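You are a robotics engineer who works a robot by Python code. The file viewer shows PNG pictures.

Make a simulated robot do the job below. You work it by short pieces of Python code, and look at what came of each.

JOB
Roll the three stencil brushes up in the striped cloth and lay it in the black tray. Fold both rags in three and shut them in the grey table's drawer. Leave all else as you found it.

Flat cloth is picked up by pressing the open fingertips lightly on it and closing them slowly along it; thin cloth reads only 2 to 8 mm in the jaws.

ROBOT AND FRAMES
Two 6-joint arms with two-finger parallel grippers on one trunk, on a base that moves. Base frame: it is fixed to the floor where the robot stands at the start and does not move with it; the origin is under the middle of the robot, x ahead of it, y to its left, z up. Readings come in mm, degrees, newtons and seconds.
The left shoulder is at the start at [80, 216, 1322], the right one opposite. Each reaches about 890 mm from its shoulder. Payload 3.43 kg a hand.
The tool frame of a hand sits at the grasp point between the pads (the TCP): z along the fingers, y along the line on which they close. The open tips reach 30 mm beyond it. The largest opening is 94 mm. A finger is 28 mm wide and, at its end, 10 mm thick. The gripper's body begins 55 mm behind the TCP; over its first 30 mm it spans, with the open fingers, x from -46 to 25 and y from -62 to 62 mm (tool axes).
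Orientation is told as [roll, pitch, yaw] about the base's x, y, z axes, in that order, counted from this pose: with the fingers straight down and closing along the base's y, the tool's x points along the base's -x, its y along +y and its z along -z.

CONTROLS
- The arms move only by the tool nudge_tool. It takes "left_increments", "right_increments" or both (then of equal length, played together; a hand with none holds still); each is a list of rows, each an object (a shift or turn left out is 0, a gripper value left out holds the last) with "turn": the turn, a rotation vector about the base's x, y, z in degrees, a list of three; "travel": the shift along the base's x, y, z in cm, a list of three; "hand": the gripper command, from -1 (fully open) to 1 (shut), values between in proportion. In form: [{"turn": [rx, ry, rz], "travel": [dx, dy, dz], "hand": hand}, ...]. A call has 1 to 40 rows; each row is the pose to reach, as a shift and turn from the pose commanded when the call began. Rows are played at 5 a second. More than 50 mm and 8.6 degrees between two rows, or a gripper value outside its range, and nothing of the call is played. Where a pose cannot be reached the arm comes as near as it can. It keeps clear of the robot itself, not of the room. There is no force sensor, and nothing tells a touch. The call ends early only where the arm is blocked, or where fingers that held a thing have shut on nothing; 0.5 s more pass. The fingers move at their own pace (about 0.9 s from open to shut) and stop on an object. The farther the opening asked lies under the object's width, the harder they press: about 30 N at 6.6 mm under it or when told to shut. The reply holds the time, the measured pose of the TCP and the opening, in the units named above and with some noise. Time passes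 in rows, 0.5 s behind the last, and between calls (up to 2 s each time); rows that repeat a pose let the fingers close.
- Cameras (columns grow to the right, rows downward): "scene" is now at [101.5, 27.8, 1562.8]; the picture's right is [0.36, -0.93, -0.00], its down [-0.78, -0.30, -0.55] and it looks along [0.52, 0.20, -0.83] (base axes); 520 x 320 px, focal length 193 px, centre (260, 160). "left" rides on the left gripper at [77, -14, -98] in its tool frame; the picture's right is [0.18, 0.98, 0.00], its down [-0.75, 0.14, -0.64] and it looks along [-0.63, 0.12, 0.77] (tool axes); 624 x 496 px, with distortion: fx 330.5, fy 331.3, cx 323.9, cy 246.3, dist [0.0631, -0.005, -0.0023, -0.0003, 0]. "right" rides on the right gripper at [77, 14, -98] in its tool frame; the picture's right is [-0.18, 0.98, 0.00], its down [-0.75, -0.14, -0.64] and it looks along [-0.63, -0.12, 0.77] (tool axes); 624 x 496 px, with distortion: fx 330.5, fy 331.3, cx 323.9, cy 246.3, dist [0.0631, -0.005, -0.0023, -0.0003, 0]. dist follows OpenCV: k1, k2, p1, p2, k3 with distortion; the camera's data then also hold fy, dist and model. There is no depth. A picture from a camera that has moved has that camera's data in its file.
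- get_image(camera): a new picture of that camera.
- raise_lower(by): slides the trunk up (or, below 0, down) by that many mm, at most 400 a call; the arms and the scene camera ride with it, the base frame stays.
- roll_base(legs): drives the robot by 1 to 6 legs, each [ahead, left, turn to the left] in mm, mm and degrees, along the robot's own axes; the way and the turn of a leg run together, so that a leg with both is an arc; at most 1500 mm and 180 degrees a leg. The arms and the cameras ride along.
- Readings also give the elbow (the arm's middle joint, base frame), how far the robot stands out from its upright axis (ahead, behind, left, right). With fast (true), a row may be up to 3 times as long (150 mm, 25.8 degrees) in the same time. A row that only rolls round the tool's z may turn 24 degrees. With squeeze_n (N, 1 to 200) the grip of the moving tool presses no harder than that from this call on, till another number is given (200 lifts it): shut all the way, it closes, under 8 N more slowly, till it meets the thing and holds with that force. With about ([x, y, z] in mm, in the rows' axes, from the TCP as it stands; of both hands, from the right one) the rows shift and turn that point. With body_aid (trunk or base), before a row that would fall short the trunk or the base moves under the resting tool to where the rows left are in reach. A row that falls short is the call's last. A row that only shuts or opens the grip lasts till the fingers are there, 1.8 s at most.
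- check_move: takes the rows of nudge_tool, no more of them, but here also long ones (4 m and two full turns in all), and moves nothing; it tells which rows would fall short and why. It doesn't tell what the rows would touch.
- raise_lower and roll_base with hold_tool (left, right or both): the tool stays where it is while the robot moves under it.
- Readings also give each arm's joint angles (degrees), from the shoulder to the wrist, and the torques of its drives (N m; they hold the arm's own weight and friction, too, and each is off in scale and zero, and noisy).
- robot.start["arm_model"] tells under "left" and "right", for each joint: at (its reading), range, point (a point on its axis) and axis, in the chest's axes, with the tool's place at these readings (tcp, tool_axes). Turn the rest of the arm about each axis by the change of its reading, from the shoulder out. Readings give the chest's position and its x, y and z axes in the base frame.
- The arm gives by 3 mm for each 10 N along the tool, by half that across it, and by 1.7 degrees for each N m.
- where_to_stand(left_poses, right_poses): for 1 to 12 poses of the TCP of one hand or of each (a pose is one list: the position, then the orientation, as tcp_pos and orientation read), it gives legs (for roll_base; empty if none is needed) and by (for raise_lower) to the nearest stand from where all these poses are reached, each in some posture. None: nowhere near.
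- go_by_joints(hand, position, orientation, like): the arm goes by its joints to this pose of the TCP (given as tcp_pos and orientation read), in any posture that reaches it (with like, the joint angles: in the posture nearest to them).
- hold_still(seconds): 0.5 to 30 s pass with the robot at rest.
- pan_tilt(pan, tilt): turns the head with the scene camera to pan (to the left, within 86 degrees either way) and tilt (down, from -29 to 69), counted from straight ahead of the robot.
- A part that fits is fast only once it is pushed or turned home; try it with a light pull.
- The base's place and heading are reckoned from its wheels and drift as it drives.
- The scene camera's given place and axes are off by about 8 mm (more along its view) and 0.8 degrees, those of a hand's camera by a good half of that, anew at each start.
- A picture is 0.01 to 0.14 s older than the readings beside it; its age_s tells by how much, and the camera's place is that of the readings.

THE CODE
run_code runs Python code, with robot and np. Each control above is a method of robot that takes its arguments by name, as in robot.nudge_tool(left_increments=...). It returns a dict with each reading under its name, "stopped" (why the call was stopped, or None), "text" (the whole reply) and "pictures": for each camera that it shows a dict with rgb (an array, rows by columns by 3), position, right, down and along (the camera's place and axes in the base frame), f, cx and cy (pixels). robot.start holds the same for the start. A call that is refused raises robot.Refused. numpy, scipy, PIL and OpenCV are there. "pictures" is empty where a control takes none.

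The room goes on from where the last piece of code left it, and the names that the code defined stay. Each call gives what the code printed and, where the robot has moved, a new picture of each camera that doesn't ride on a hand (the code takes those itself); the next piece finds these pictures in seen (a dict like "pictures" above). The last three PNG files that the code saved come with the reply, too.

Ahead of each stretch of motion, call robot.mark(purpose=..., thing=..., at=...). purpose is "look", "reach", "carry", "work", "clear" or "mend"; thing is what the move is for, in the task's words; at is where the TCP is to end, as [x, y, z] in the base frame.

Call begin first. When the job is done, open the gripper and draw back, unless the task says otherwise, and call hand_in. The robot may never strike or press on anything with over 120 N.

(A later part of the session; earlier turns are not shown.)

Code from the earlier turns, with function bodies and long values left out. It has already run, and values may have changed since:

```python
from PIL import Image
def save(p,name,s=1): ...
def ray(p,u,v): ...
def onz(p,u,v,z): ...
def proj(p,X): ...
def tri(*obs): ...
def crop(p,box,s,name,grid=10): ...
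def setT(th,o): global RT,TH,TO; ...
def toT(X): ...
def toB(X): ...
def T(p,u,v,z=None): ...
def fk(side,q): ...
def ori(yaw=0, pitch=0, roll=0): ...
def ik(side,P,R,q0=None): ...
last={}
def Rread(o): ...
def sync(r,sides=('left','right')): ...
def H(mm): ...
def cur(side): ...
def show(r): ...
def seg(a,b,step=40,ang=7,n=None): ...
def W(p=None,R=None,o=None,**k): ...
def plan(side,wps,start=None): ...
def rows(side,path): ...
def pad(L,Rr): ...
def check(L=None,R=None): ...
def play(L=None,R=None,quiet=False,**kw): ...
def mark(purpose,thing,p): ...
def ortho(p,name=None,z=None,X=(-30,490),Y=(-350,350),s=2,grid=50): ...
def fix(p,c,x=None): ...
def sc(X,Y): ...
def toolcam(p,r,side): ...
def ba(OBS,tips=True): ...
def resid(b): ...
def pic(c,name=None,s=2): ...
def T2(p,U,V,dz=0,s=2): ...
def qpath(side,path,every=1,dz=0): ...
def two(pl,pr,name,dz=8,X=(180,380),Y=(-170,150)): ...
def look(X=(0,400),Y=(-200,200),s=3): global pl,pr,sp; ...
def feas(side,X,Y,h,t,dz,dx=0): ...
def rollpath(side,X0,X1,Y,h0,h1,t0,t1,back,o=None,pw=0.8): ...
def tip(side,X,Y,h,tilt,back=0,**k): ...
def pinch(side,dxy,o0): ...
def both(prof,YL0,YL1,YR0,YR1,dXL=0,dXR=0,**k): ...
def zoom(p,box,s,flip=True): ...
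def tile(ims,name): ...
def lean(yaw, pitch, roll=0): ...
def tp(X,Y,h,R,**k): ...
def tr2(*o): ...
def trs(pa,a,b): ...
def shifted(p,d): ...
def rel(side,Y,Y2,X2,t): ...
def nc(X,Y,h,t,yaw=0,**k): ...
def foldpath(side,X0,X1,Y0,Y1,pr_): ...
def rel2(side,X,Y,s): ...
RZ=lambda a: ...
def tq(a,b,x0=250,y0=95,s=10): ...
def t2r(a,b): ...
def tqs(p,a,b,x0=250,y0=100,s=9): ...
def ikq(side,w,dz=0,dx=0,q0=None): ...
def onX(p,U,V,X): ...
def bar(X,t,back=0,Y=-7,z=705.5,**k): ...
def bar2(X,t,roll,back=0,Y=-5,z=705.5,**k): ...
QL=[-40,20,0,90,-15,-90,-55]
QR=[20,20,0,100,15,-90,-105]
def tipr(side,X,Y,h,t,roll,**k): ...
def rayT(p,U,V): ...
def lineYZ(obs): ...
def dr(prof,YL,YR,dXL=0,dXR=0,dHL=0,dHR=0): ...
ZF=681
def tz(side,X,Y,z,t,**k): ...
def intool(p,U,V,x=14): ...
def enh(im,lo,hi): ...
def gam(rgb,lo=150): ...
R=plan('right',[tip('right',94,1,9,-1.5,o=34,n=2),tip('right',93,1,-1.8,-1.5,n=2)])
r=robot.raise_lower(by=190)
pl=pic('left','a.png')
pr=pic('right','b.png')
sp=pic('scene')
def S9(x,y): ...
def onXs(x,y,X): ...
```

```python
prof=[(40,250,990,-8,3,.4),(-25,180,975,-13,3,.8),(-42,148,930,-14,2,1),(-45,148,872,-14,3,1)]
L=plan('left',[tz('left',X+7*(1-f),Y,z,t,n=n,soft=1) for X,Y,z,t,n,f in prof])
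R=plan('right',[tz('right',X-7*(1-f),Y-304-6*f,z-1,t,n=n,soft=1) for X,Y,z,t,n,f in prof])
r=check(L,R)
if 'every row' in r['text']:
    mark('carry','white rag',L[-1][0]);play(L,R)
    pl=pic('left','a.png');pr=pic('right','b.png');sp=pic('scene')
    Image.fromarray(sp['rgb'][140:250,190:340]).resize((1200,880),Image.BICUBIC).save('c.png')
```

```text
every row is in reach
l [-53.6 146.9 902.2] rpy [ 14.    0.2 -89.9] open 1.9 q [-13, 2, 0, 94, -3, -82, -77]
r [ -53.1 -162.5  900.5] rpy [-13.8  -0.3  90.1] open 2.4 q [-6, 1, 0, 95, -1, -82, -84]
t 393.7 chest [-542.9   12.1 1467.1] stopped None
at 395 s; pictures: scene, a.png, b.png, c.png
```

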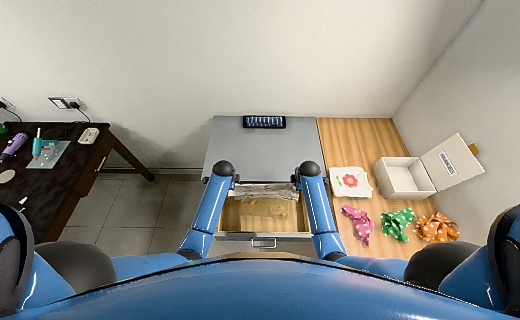

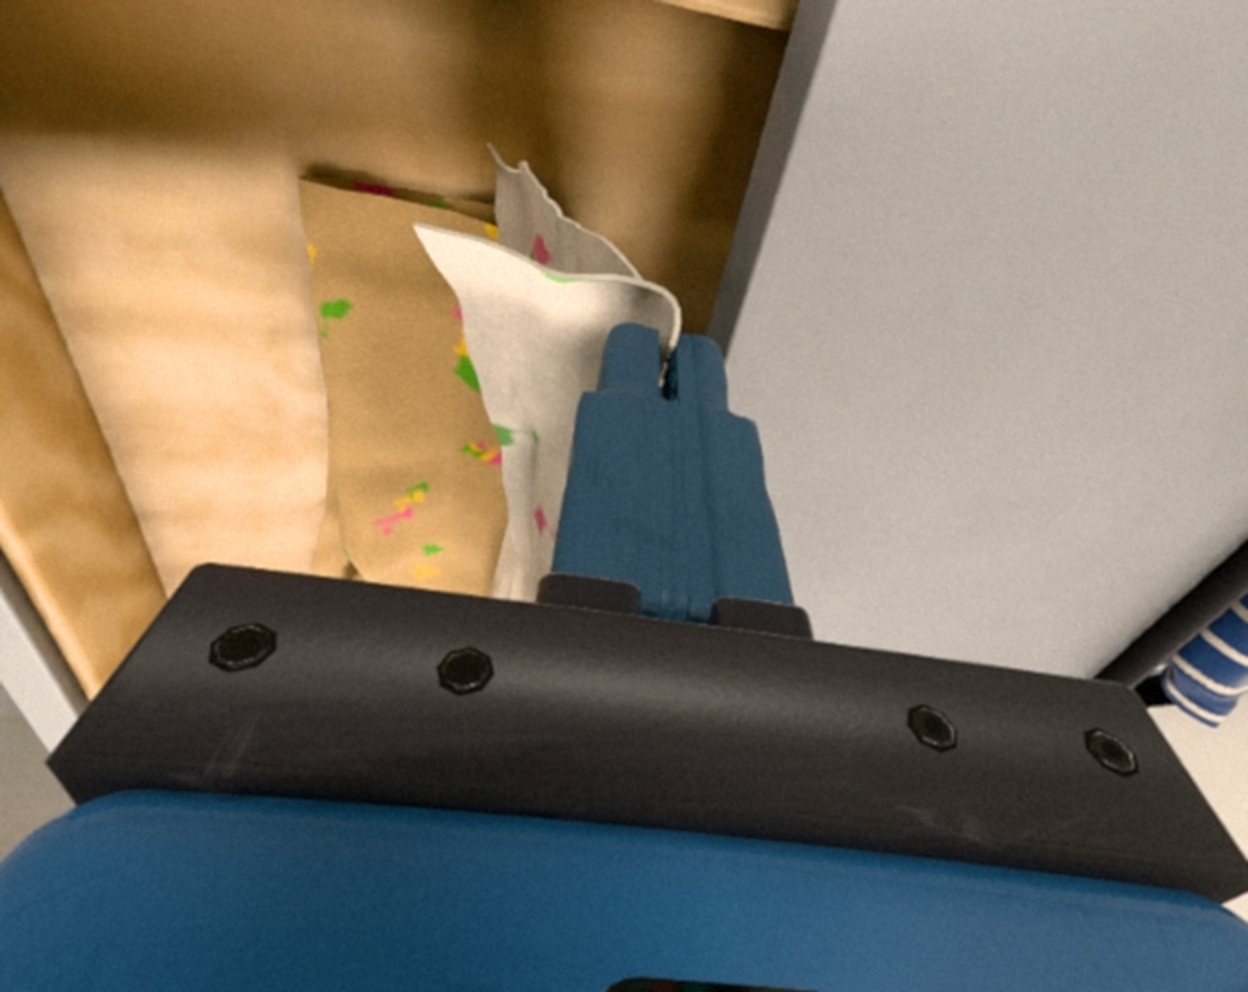

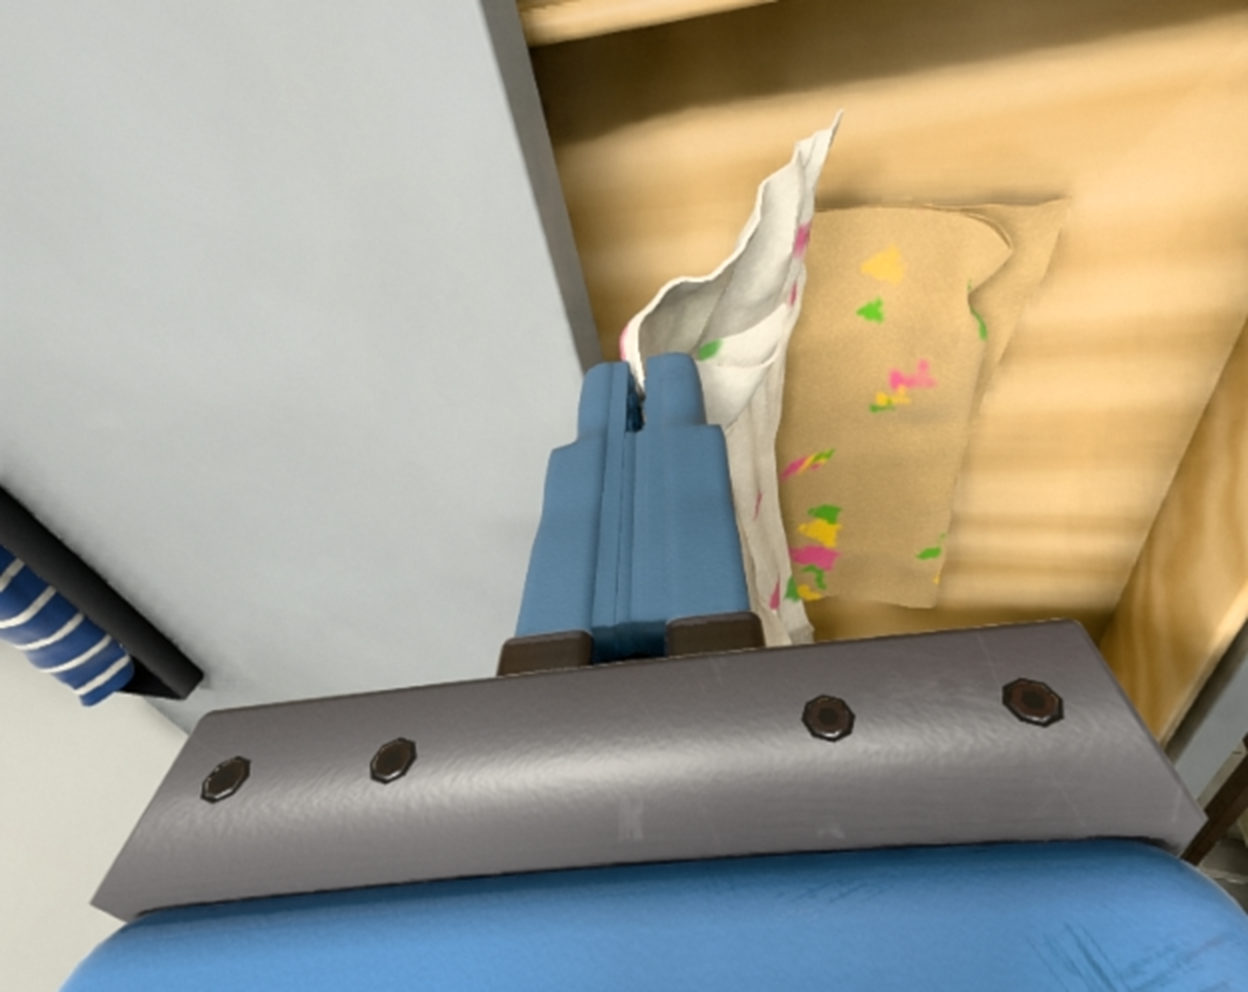

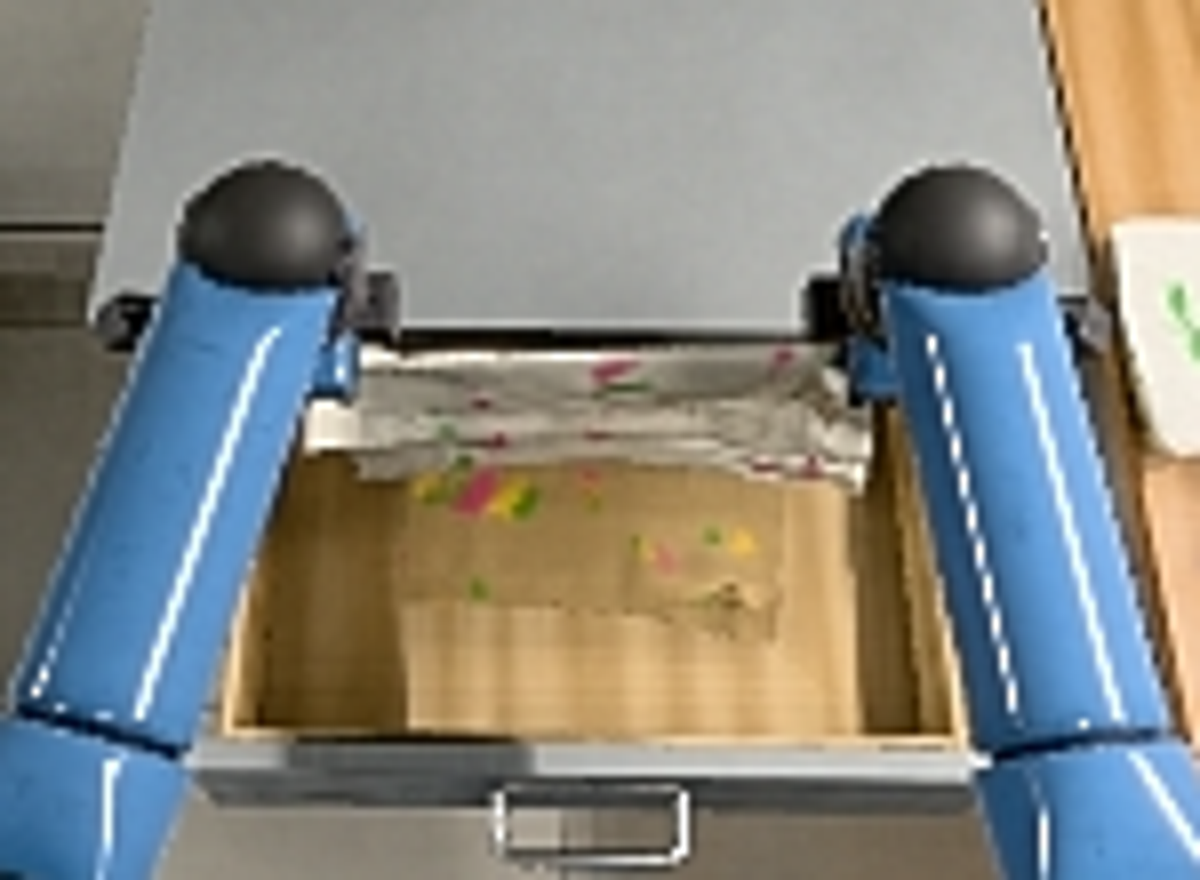

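```python
def S8(x,y): return ((x+.5)/8-.5+190,(y+.5)/8-.5+140)
print('L corner',trs(pl,(489,144),S8(358,476)))
print('R corner',trs(pr,(842,109),S8(862,494)))
print('pink1',trs(pr,(803,240),S8(813,466)),'pink2',trs(pr,(794,292),S8(765,467)))
print('pink3',trs(pr,(775,595),S8(497,441)),trs(pl,(541,248),S8(497,441)),tr2((pr,775,595),(pl,541,248)))
print('pink4',trs(pr,(758,502),S8(597,436)))
for X in (-40,-50,-60):
    u,v=S8(600,457);d=RT.T@ray(sp,u,v);c=toT(sp['position']);print(c+d*(X-c[0])/d[0])
for z in (700,715,730): print(z,T2(pr,778,430,z-800),T2(pr,800,310,z-800),T2(pr,812,630,z-800))
print('tan lip',T2(pr,1012,245,-95),'corner',T2(pr,1070,199,-116))
```

```text
L corner (array([-70.1, 151. , 727.1]), [2.7, 2.7])
R corner (array([ -82.2, -184.5,  731.5]), [0.8, 0.8])
pink1 (array([ -70.2, -150.6,  750.2]), [1.0, 1.0]) pink2 (array([ -64.1, -122.2,  730.6]), [1.6, 1.6])
pink3 (array([-48.5,  56.8, 739.4]), [0.5, 0.5]) (array([-20.9,  70.4, 629.6]), [18.2, 18.2]) (array([-44.4, 107.2, 697.1]), [2.4, 2.4])
pink4 (array([-42.7, -10. , 733.5]), [0.8, 0.8])
[-40.  -12.8 690.6]
[-50.  -12.1 716.2]
[-60.  -11.5 741.7]
700 [-51.7 -32.  700. ] [-65.  -99.7 700. ] [-65.5 138.7 700. ]
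715 [-53.7 -43.1 715. ] [ -66.3 -107.2  715. ] [-66.8 118.7 715. ]
730 [-55.7 -54.2 730. ] [ -67.6 -114.8  730. ] [-68.   98.8 730. ]
tan lip [-145.7 -122.9  705. ] corner [-166.9 -129.8  684. ]
at 395 s; pictures: none, as the robot has not moved
```

```python
prof=[(-52,856,-16,1),(-72,841,-18,1),(-104,827,-18,2),(-150,821,-16,3),(-196,817,-12,3)]
L=plan('left',[tz('left',X,148,z,t,n=n) for X,z,t,n in prof])
R=plan('right',[tz('right',X,-162,z-1,t,n=n) for X,z,t,n in prof])
r=check(L,R)
if 'every row' in r['text']:
    mark('work','white rag',L[-1][0]);play(L,R)
    pl=pic('left','a.png');pr=pic('right','b.png');sp=pic('scene')
    ortho(sp,'c.png',z=ZF+6,X=(-260,60),Y=(-230,230),s=2.5)
```

```text
every row is in reach
l [-203.4  147.3  847.7] rpy [ 11.8  -0.1 -89.8] open 1.9 q [-21, -18, 0, 104, -4, -74, -69]
r [-203.4 -162.6  845.8] rpy [-12.   -0.3  90.1] open 2.4 q [-10, -21, 0, 105, -2, -72, -79]
t 396.9 chest [-543.3   12.3 1467.1] stopped None
at 397 s; pictures: scene, a.png, b.png, c.png
```

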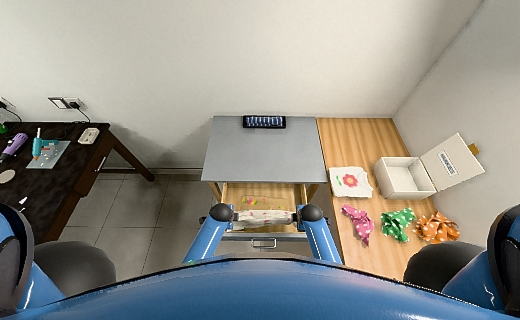

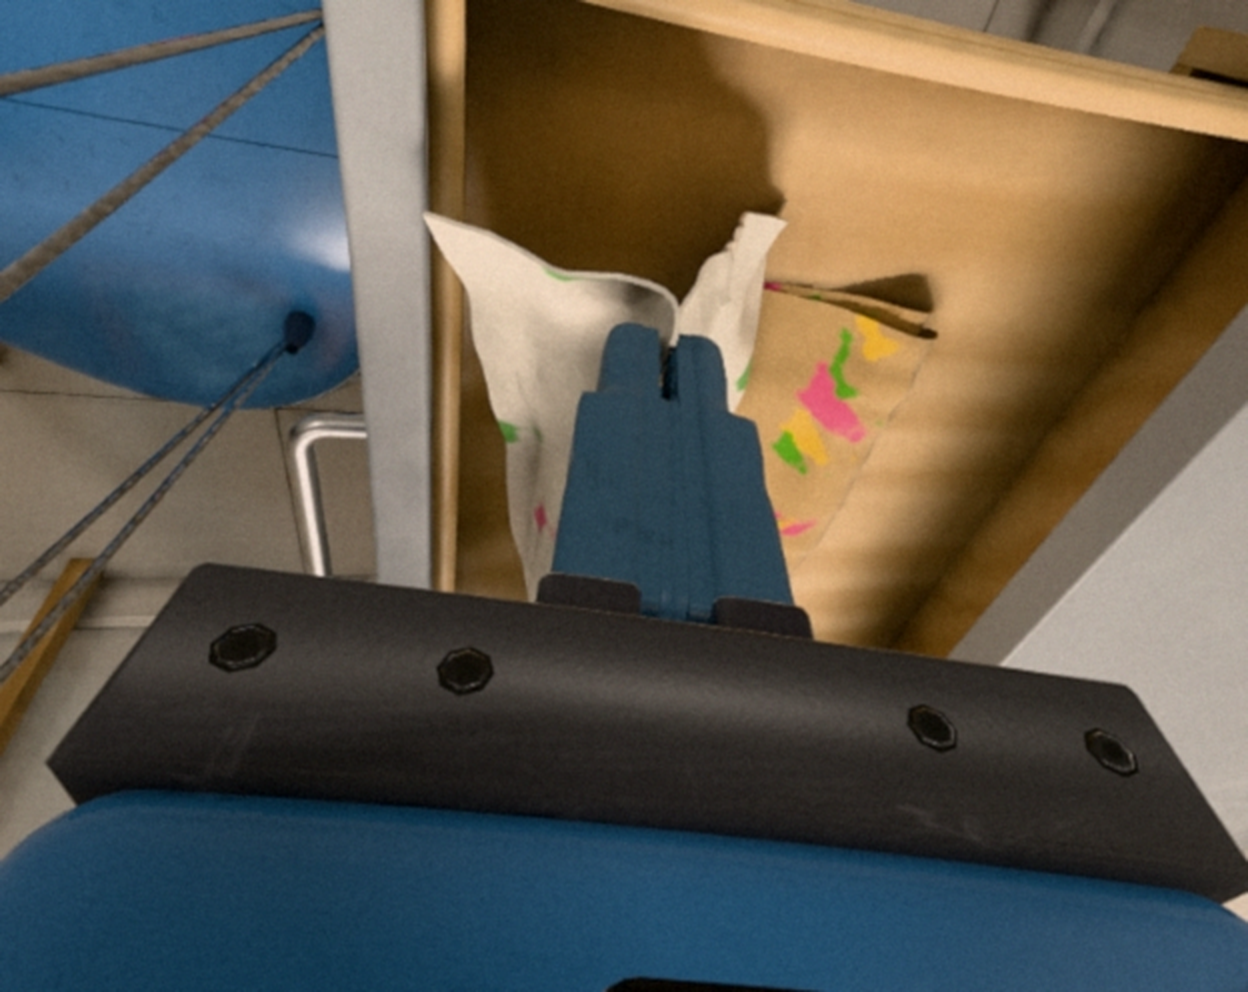

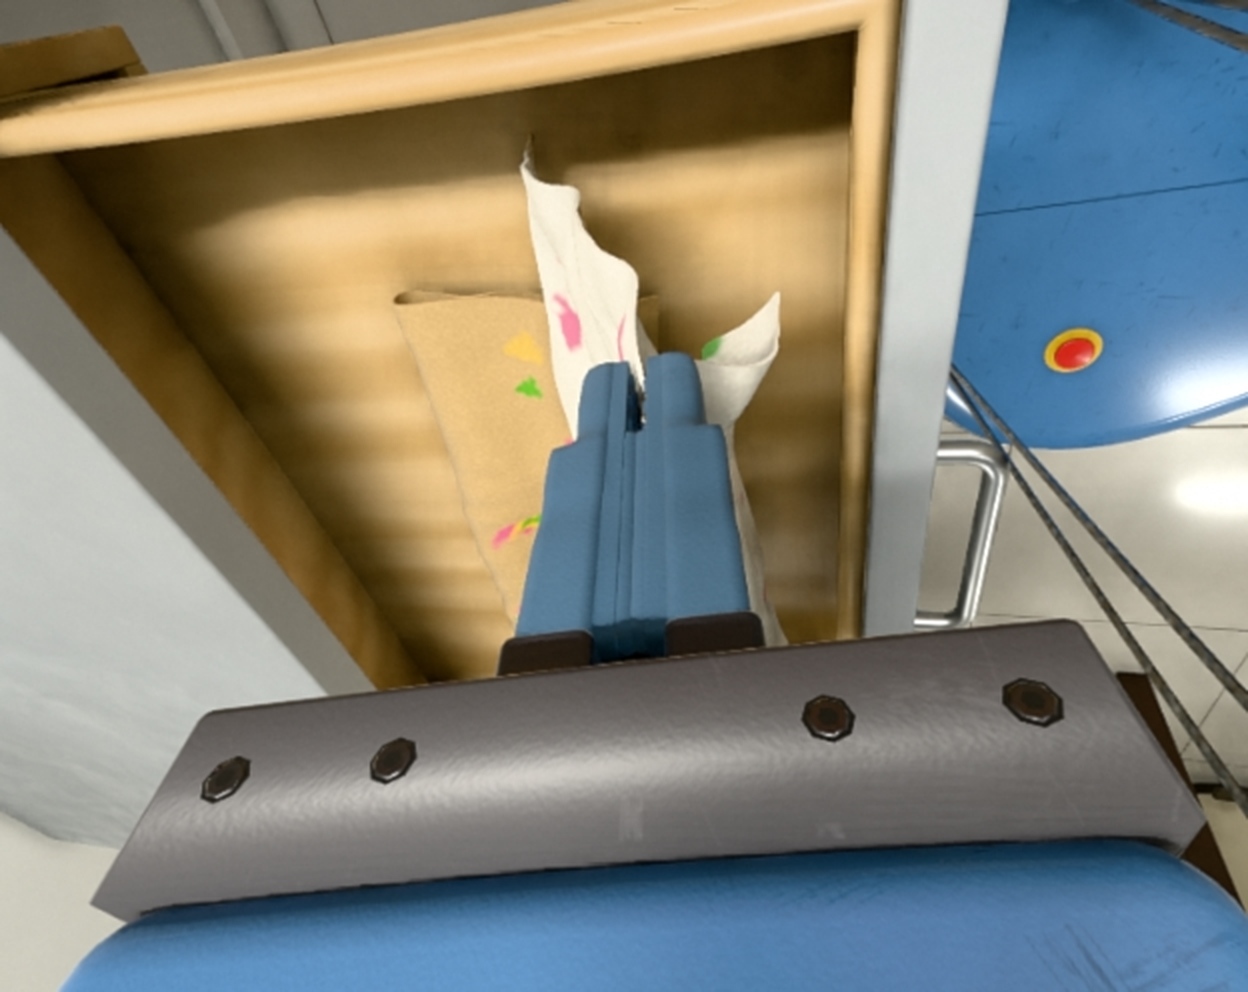

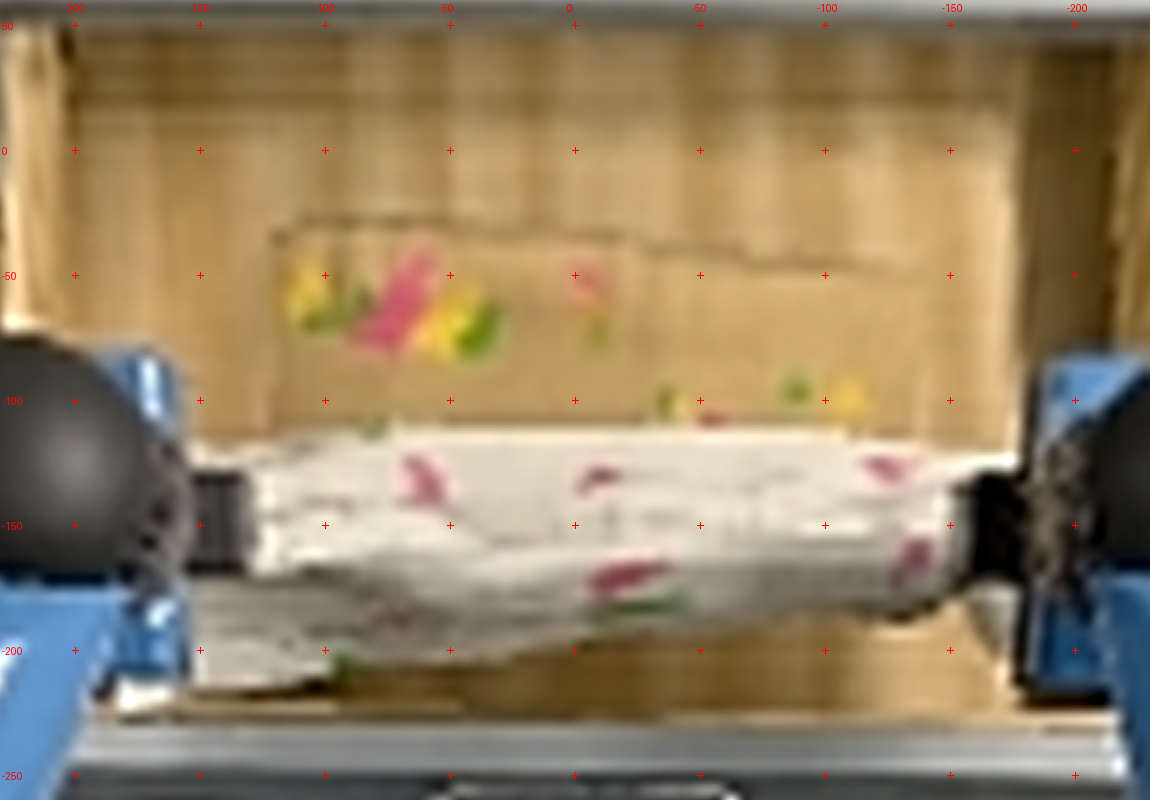

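```python
for z in (683,692,702): print(z,'L',T2(pl,787,222,z-800),T2(pl,745,212,z-800),T2(pl,740,400,z-800),'R',T2(pr,527,150,z-800),T2(pr,522,168,z-800),T2(pr,545,300,z-800),T2(pr,565,430,z-800))
uv=proj(sp,toB([-127,-124,ZF+6]))[0];print('pink R',trs(pr,(567,322),uv))
uv=proj(sp,toB([-111,80,ZF+6]))[0];print('green L',trs(pl,(742,380),uv))
Image.fromarray(gam(pr['rgb'][50:230,230:410],60)).resize((900,900),Image.BICUBIC).save('a.png')
Image.fromarray(gam(pl['rgb'][80:230,290:440],40)).resize((900,900),Image.BICUBIC).save('b.png')
```

```text
683 L [-113.   143.8  683. ] [-131.7  145.3  683. ] [-107.6   60.3  683. ] R [-127.1 -189.   683. ] [-123.2 -183.4  683. ] [-116.6 -131.9  683. ] [-106.4  -63.3  683. ]
692 L [-117.4  146.5  692. ] [-135.4  148.   692. ] [-112.2   66.   692. ] R [-131.1 -191.   692. ] [-127.3 -185.6  692. ] [-120.9 -135.9  692. ] [-111.1  -69.8  692. ]
702 L [-122.3  149.5  702. ] [-139.6  150.9  702. ] [-117.2   72.3  702. ] R [-135.4 -193.2  702. ] [-131.8 -188.   702. ] [-125.7 -140.4  702. ] [-116.3  -77.   702. ]
pink R (array([-126.9, -123.9,  688.8]), [0.6, 0.6])
green L (array([-115.1,   79.1,  696. ]), [1.2, 1.2])
at 397 s; pictures: a.png, b.png
```

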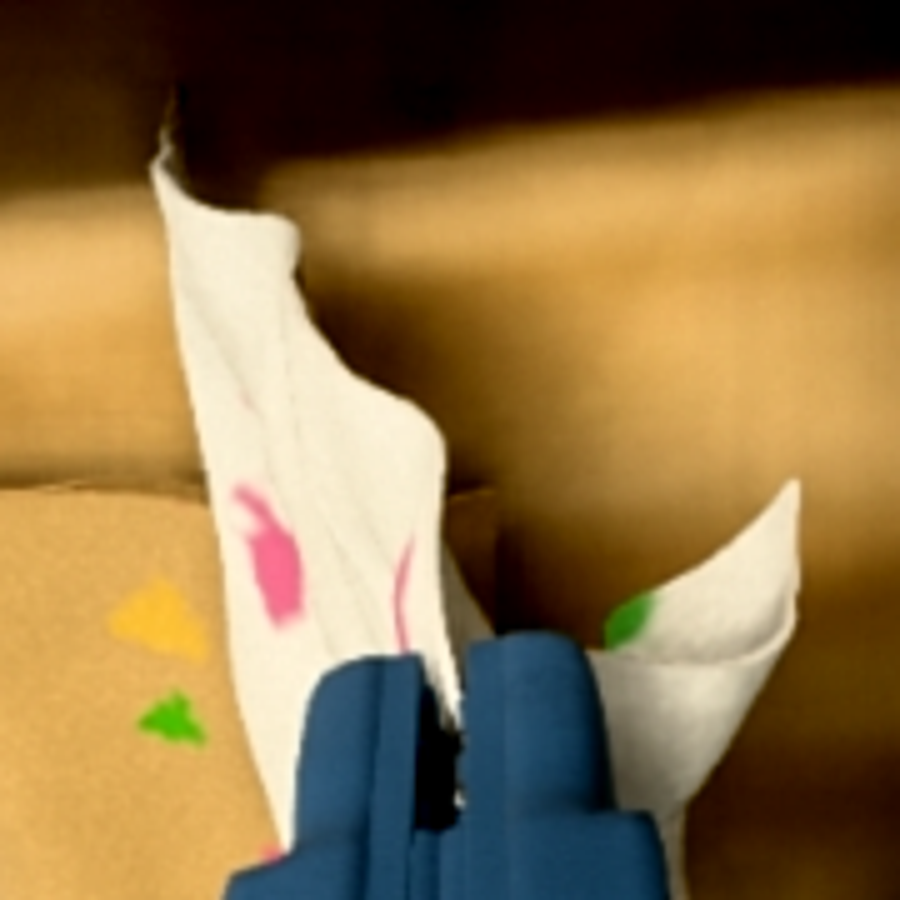

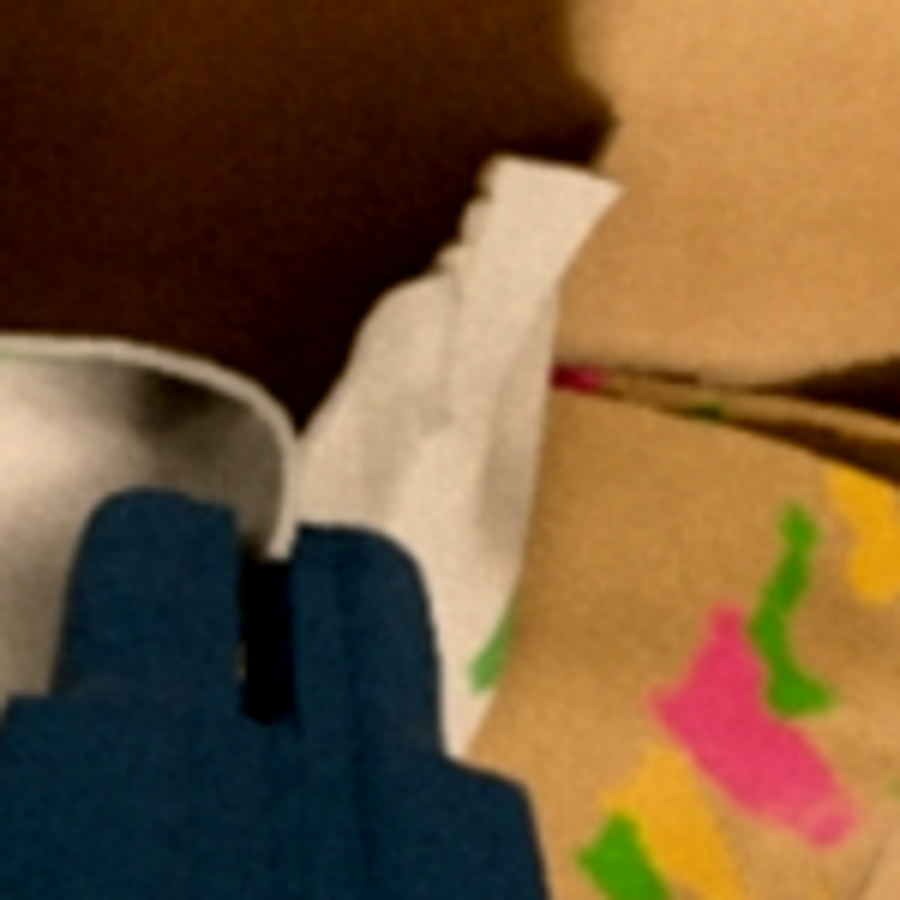

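```python
prof=[(-217,815,-9,2),(-223,800,-5,1),(-226,783,0,2),(-224,766,4,2)]
L=plan('left',[tz('left',X,148,z,t,n=n) for X,z,t,n in prof])
R=plan('right',[tz('right',X,-162,z-1,t,n=n) for X,z,t,n in prof])
r=check(L,R)
if 'every row' in r['text']:
    mark('work','white rag',L[-1][0]);play(L,R)
    pl=pic('left','a.png');pr=pic('right','b.png');sp=pic('scene')
    ortho(sp,'c.png',z=ZF+6,X=(-260,60),Y=(-230,230),s=2.5)
```

```text
every row is in reach
l [-222.9  147.4  797.3] rpy [ -3.9  -0.2 -89.8] open 1.9 q [-18, -11, 0, 89, 1, -82, -73]
r [-222.6 -162.1  796. ] rpy [ 3.8 -0.4 90. ] open 2.4 q [-9, -13, 0, 90, 1, -81, -81]
t 399.3 chest [-543.4   12.3 1467.1] stopped None
at 399 s; pictures: scene, a.png, b.png, c.png
```

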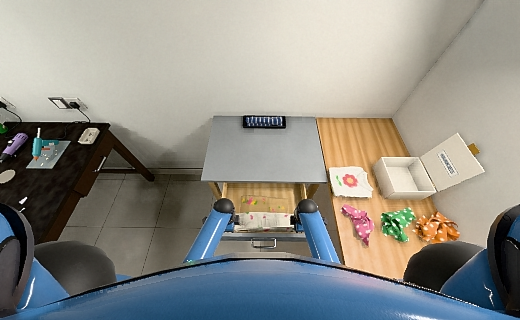

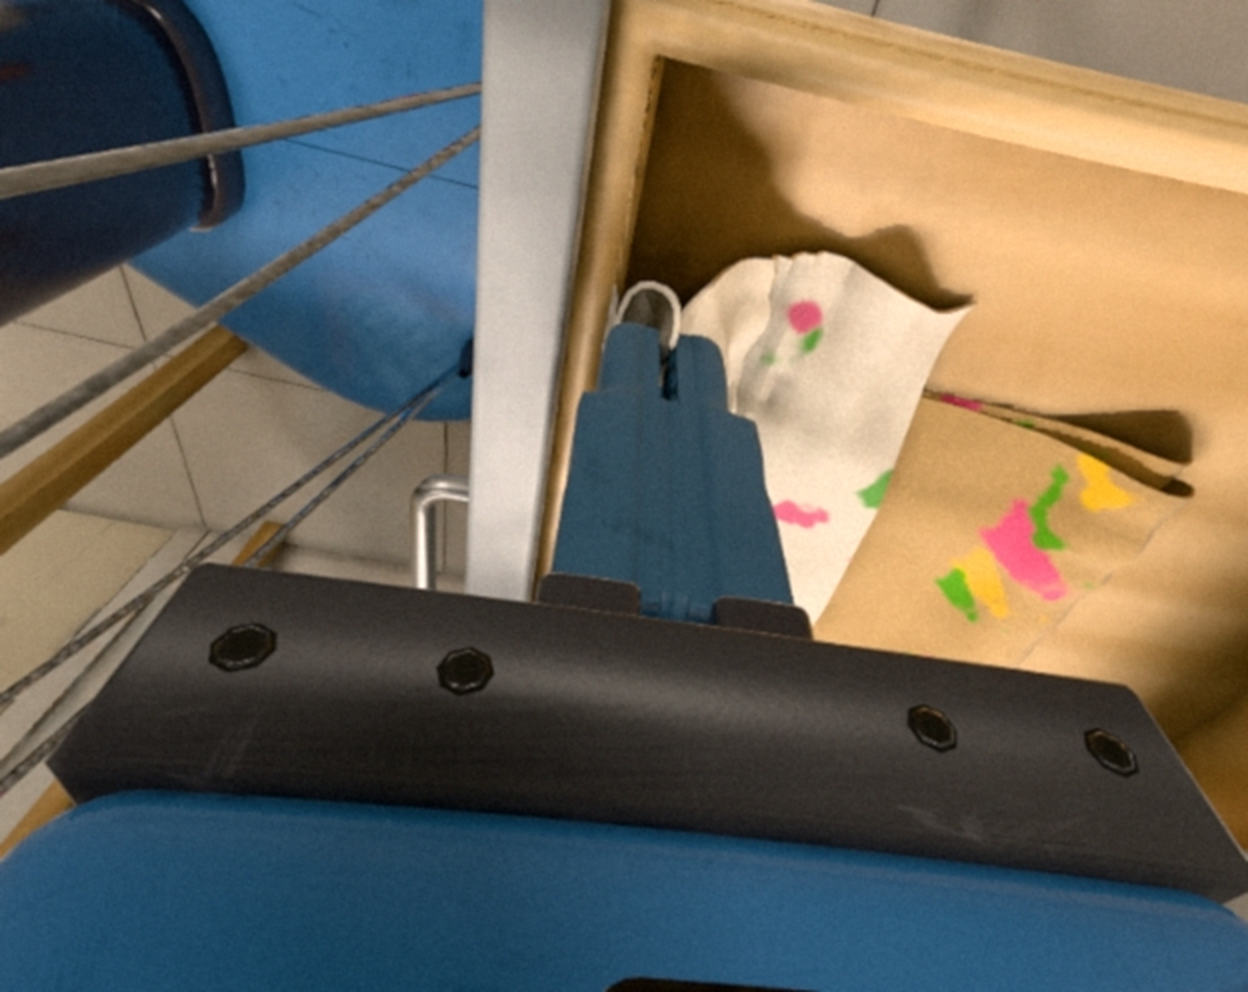

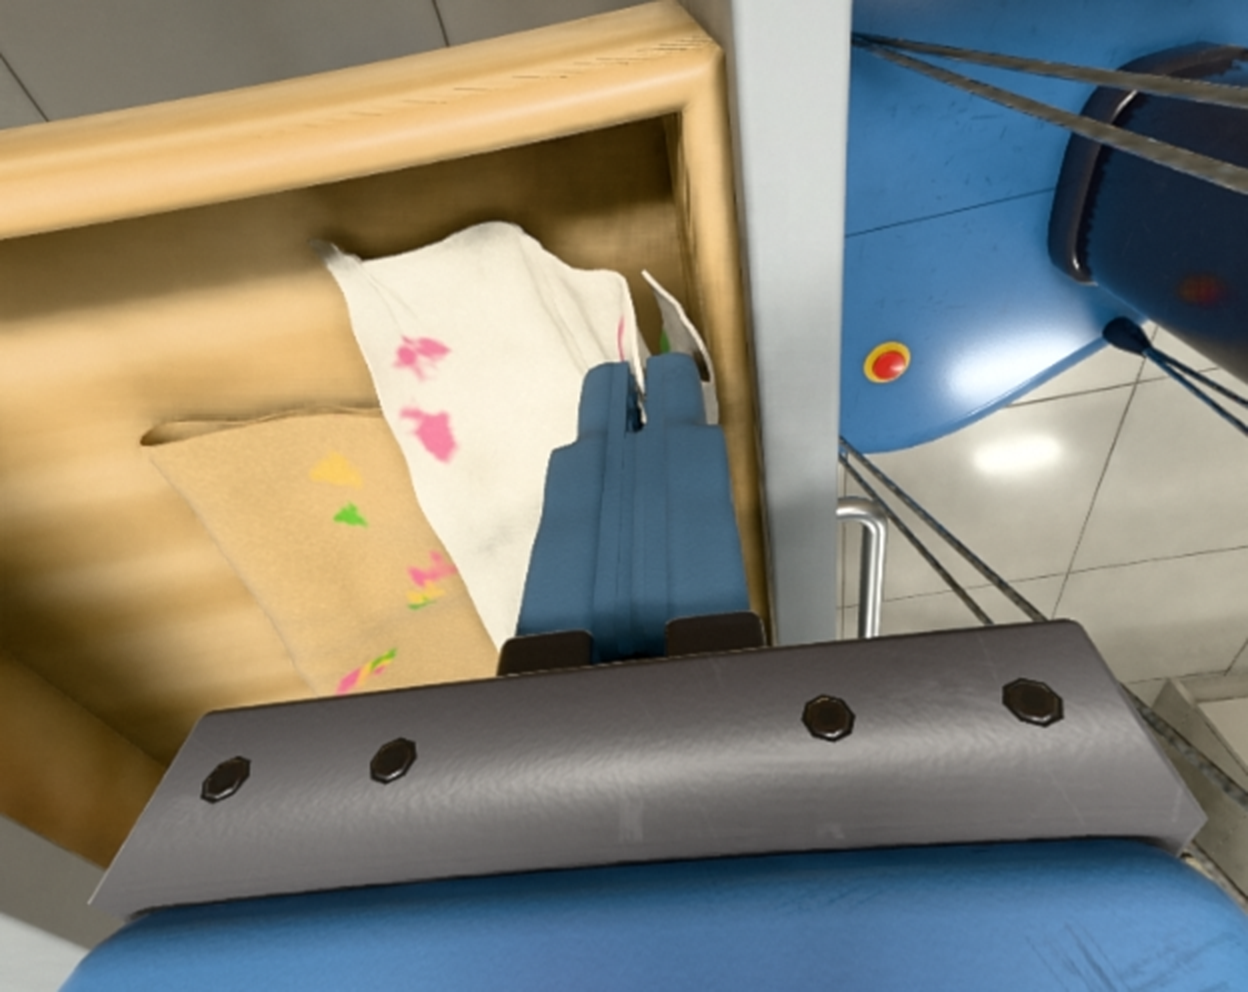

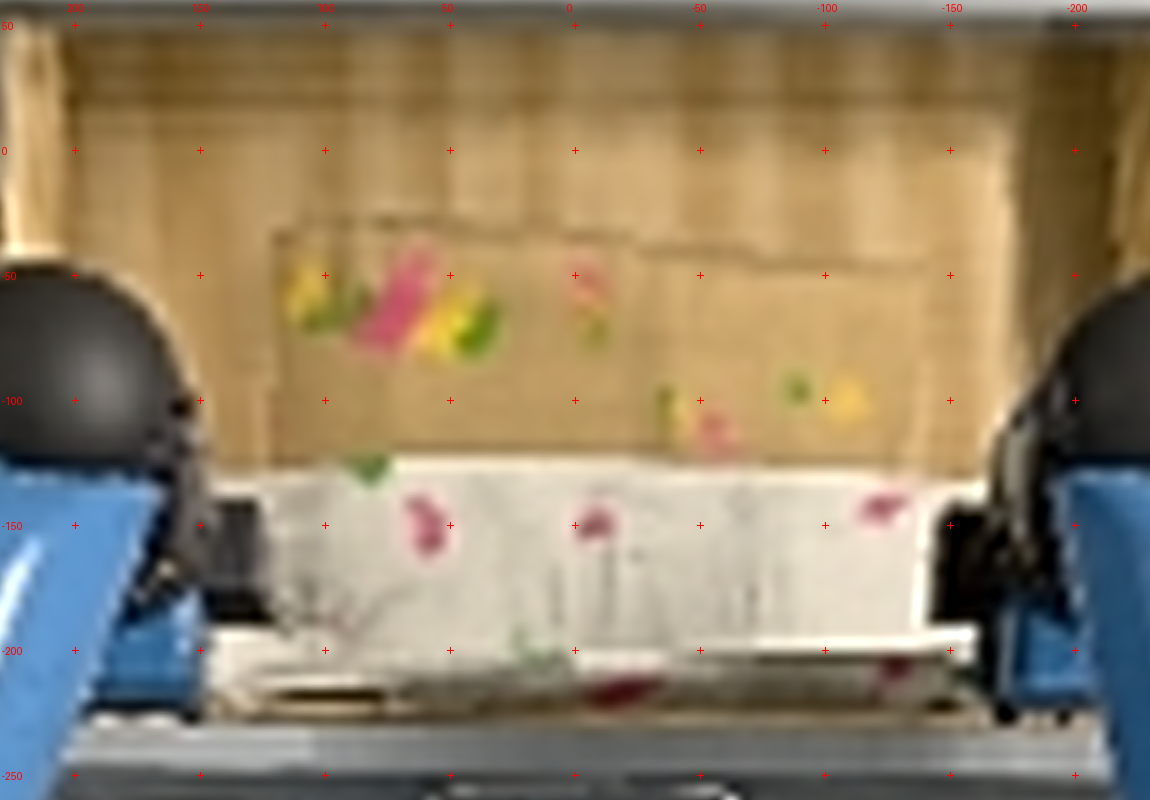

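```python
for z in (684,690): print(z,'L',T2(pl,973,305,z-800),T2(pl,915,410,z-800),T2(pl,820,615,z-800),'side',T2(pl,825,253,z-800),T2(pl,750,259,z-800),'R',T2(pr,315,240,z-800),T2(pr,345,290,z-800),T2(pr,385,410,z-800),T2(pr,495,645,z-800),'side',T2(pr,500,222,z-800))
for z in (700,712,725): print(z,'R flap corner',T2(pr,643,271,z-800),'L',T2(pl,614,288,z-800))
print('wall top inner corner',[ (T2(pl,660,55,z-800),T2(pr,682,110,z-800)) for z in (750,757)])
uv=proj(sp,toB([-150,58,ZF+6]))[0];print('pink L',trs(pl,(800,513),uv))
uv=proj(sp,toB([-143,-123,ZF+6]))[0];print('pink R',trs(pr,(432,432),uv))
uv=proj(sp,toB([-127,82,ZF+6]))[0];print('green L',trs(pl,(877,490),uv))
```

```text
684 L [-128.9  150.8  684. ] [-128.8  111.2  684. ] [-121.6   -2.   684. ] side [-179.5  156.7  684. ] [-201.3  150.1  684. ] R [-135. -190.  684.] [-136.1 -174.4  684. ] [-128.9 -131.1  684. ] [-122.5    7.2  684. ] side [-189.5 -185.   684. ]
690 L [-131.9  152.8  690. ] [-131.8  114.4  690. ] [-124.7    4.4  690. ] side [-181.   158.6  690. ] [-202.2  152.2  690. ] R [-137.7 -191.6  690. ] [-138.9 -176.5  690. ] [-131.9 -134.4  690. ] [-125.6   -0.1  690. ] side [-190.7 -186.8  690. ]
700 R flap corner [-228.9 -168.5  700. ] L [-240.8  138.3  700. ]
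712 R flap corner [-229.1 -173.3  712. ] L [-240.3  143.5  712. ]
725 R flap corner [-229.3 -178.5  725. ] L [-239.7  149.   725. ]
wall top inner corner [(array([-237.2,  203.3,  750. ]), array([-242.3, -216.5,  750. ])), (array([-236.9,  204.2,  757. ]), array([-241.8, -217.9,  757. ]))]
pink L (array([-151.4,   57.8,  687.6]), [1.2, 1.2])
pink R (array([-143.9, -122.6,  690.4]), [0.0, 0.0])
green L (array([-130.4,   81.2,  694.2]), [1.2, 1.2])
at 399 s; pictures: none, as the robot has not moved
```

```python
prof=[(-211,764,10,1),(-197,753,17,2),(-180,739,23,2),(-163,723,28,2),(-150,710,30,2)]
L=plan('left',[tz('left',X,148,z,t,n=n) for X,z,t,n in prof])
R=plan('right',[tz('right',X-2,-162,z-1,t,n=n) for X,z,t,n in prof])
r=check(L,R)
if 'every row' in r['text']:
    mark('work','white rag',L[-1][0]);play(L,R)
    pl=pic('left','a.png');pr=pic('right','b.png');sp=pic('scene')
    ortho(sp,'c.png',z=ZF+10,X=(-260,60),Y=(-230,230),s=2.5)
```

```text
left hand would fall short: row 8, 9 (row 8: the arm is stretched; short by 7.0 mm and 1.0 degrees; the last pose is in reach with the trunk moved by -100.0 mm; with body_aid the robot looks for a place from which the rows are in reach)
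right hand would fall short: row 8, 9 (row 8: the arm is stretched; short by 4.0 mm and 0.0 degrees; the last pose is in reach with the trunk moved by -100.0 mm; with body_aid the robot looks for a place from which the rows are in reach)
at 399 s; pictures: scene
```

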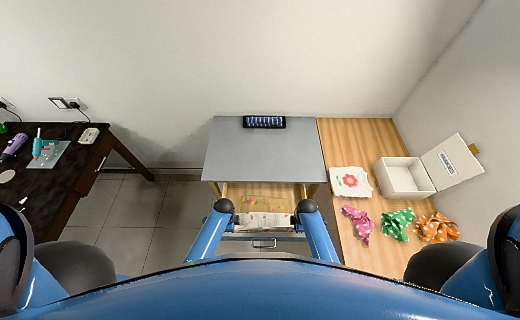

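```python
ch=toT(last['chest position'])
for dz in (-60,-100,-140):
    for X,z,t in ((-224,766,4),(-197,753,17),(-163,723,28),(-139,698,30),(-125,730,28),(-150,800,5),(-285,800,-5),(-285,745,-8),(-2,745,-40)):
        print(dz,X,z,t,ikq('left',tz('left',X,148 if X not in(-285,-2) else 90,z,t),dz,0,QL),ikq('right',tz('right',X,-162 if X not in(-285,-2) else -100,z,t),dz,0,QR))
```

```text
-60 -224 766 4 ([-17, -13, 0, 102, 1, -92, -73], np.float64(0.0)) ([-9, -15, 0, 103, 1, -92, -81], np.float64(0.0))
-60 -197 753 17 ([-13, -1, 0, 85, 4, -101, -76], np.float64(0.0)) ([-7, -2, 0, 87, 2, -102, -83], np.float64(0.0))
-60 -163 723 28 ([-11, 15, 0, 56, 5, -99, -79], np.float64(0.0)) ([-6, 14, 0, 58, 3, -100, -84], np.float64(0.0))
-60 -139 698 30 ([-10, 28, 0, 30, 5, -87, -81], np.float64(0.0)) ([-5, 26, 0, 33, 3, -89, -85], np.float64(0.0))
-60 -125 730 28 ([-10, 23, 0, 46, 5, -96, -81], np.float64(0.0)) ([-5, 21, 0, 48, 2, -97, -85], np.float64(0.0))
-60 -150 800 5 ([-13, -2, 0, 97, 1, -100, -76], np.float64(0.0)) ([-7, -3, 0, 98, 1, -100, -83], np.float64(0.0))
-60 -285 800 -5 ([-41, -23, 0, 115, -3, -88, -49], np.float64(0.0)) ([-33, -27, 0, 117, -3, -87, -57], np.float64(0.0))
-60 -285 745 -8 ([-43, -23, 0, 105, -6, -76, -46], np.float64(0.0)) ([-35, -26, 0, 107, -5, -74, -54], np.float64(0.0))
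-60 -2 745 -40 ([-24, 1, 0, 73, -24, -40, -52], np.float64(0.0)) ([-18, -1, 0, 76, -19, -38, -60], np.float64(0.0))
-100 -224 766 4 ([-17, -14, 0, 109, 1, -99, -72], np.float64(0.0)) ([-9, -15, 0, 111, 1, -99, -81], np.float64(0.0))
-100 -197 753 17 ([-13, -2, 0, 94, 4, -108, -76], np.float64(0.0)) ([-7, -3, 0, 95, 2, -109, -83], np.float64(0.0))
-100 -163 723 28 ([-11, 12, 0, 68, 5, -108, -79], np.float64(0.0)) ([-6, 11, 0, 70, 3, -109, -84], np.float64(0.0))
-100 -139 698 30 ([-10, 20, 0, 50, 5, -100, -80], np.float64(0.0)) ([-5, 19, 0, 52, 3, -101, -85], np.float64(0.0))
-100 -125 730 28 ([-10, 19, 0, 60, 5, -106, -80], np.float64(0.0)) ([-5, 18, 0, 61, 3, -107, -85], np.float64(0.0))
-100 -150 800 5 ([-13, -2, 0, 104, 1, -107, -76], np.float64(0.0)) ([-7, -3, 0, 105, 1, -107, -83], np.float64(0.0))
-100 -285 800 -5 ([-41, -23, 0, 123, -3, -95, -49], np.float64(0.0)) ([-33, -27, 0, 125, -3, -94, -57], np.float64(0.0))
-100 -285 745 -8 ([-43, -24, 0, 113, -6, -83, -46], np.float64(0.0)) ([-35, -28, 0, 115, -5, -81, -54], np.float64(0.0))
-100 -2 745 -40 ([-24, -1, 0, 83, -21, -47, -56], np.float64(0.0)) ([-18, -3, 0, 86, -17, -45, -64], np.float64(0.0))
-140 -224 766 4 ([-17, -14, 0, 116, 1, -107, -72], np.float64(0.0)) ([-9, -15, 0, 118, 1, -106, -81], np.float64(0.0))
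-140 -197 753 17 ([-13, -2, 0, 101, 4, -115, -75], np.float64(2.2)) ([-7, -3, 0, 102, 2, -115, -82], np.float64(3.7))
-140 -163 723 28 ([-11, 10, 0, 78, 6, -115, -78], np.float64(2.5)) ([-6, 9, 0, 79, 3, -115, -84], np.float64(5.3))
-140 -139 698 30 ([-10, 17, 0, 63, 5, -110, -79], np.float64(0.0)) ([-5, 16, 0, 64, 3, -111, -84], np.float64(0.0))
-140 -125 730 28 ([-10, 17, 0, 70, 5, -115, -79], np.float64(0.0)) ([-5, 16, 0, 71, 3, -115, -84], np.float64(1.0))
-140 -150 800 5 ([-13, -1, 0, 110, 1, -114, -76], np.float64(0.0)) ([-7, -2, 0, 111, 1, -114, -83], np.float64(0.0))
-140 -285 800 -5 ([-41, -23, 0, 129, -3, -103, -50], np.float64(0.0)) ([-33, -26, 0, 132, -3, -101, -57], np.float64(0.0))
-140 -285 745 -8 ([-43, -25, 0, 121, -5, -90, -47], np.float64(0.0)) ([-35, -29, 0, 123, -5, -88, -55], np.float64(0.0))
-140 -2 745 -40 ([-24, -2, 0, 92, -19, -54, -60], np.float64(0.0)) ([-18, -4, 0, 94, -15, -52, -66], np.float64(0.0))
at 399 s; pictures: none, as the robot has not moved
```

```python
mark('work','white rag',tz('left',-150,148,710,30)['p'])
r=robot.raise_lower(by=-80,hold_tool='both');sync(r);show(r);ch=toT(last['chest position'])
prof=[(-211,764,10,2),(-197,753,17,2),(-180,739,23,2),(-163,723,28,2),(-150,710,30,2)]
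L=plan('left',[tz('left',X,148,z,t,n=n) for X,z,t,n in prof])
R=plan('right',[tz('right',X-2,-162,z-1,t,n=n) for X,z,t,n in prof])
r=check(L,R)
if 'every row' in r['text']:
    play(L,R)
    pl=pic('left','a.png');pr=pic('right','b.png');sp=pic('scene')
    ortho(sp,'c.png',z=ZF+10,X=(-260,60),Y=(-230,230),s=2.5)
```

```text
l [-222.7  147.2  797.2] rpy [ -4.   -0.2 -89.7] open 1.9 q [-18, -14, 0, 106, 1, -96, -72]
r [-222.4 -162.1  796. ] rpy [ 3.8 -0.4 90. ] open 2.4 q [-9, -16, 0, 107, 1, -95, -81]
t 401.0 chest [-542.7   12.2 1387. ] stopped None
every row is in reach
l [-135.1  148.1  735.9] rpy [-30.2  -0.1 -90.2] open 1.9 q [-11, 19, 0, 51, 5, -100, -80]
r [-137.4 -162.   734.9] rpy [30.3 -0.1 90. ] open 2.4 q [-5, 17, 0, 54, 3, -101, -85]
t 403.6 chest [-542.9   12.3 1387.4] stopped None
at 404 s; pictures: scene, a.png, b.png, c.png
```

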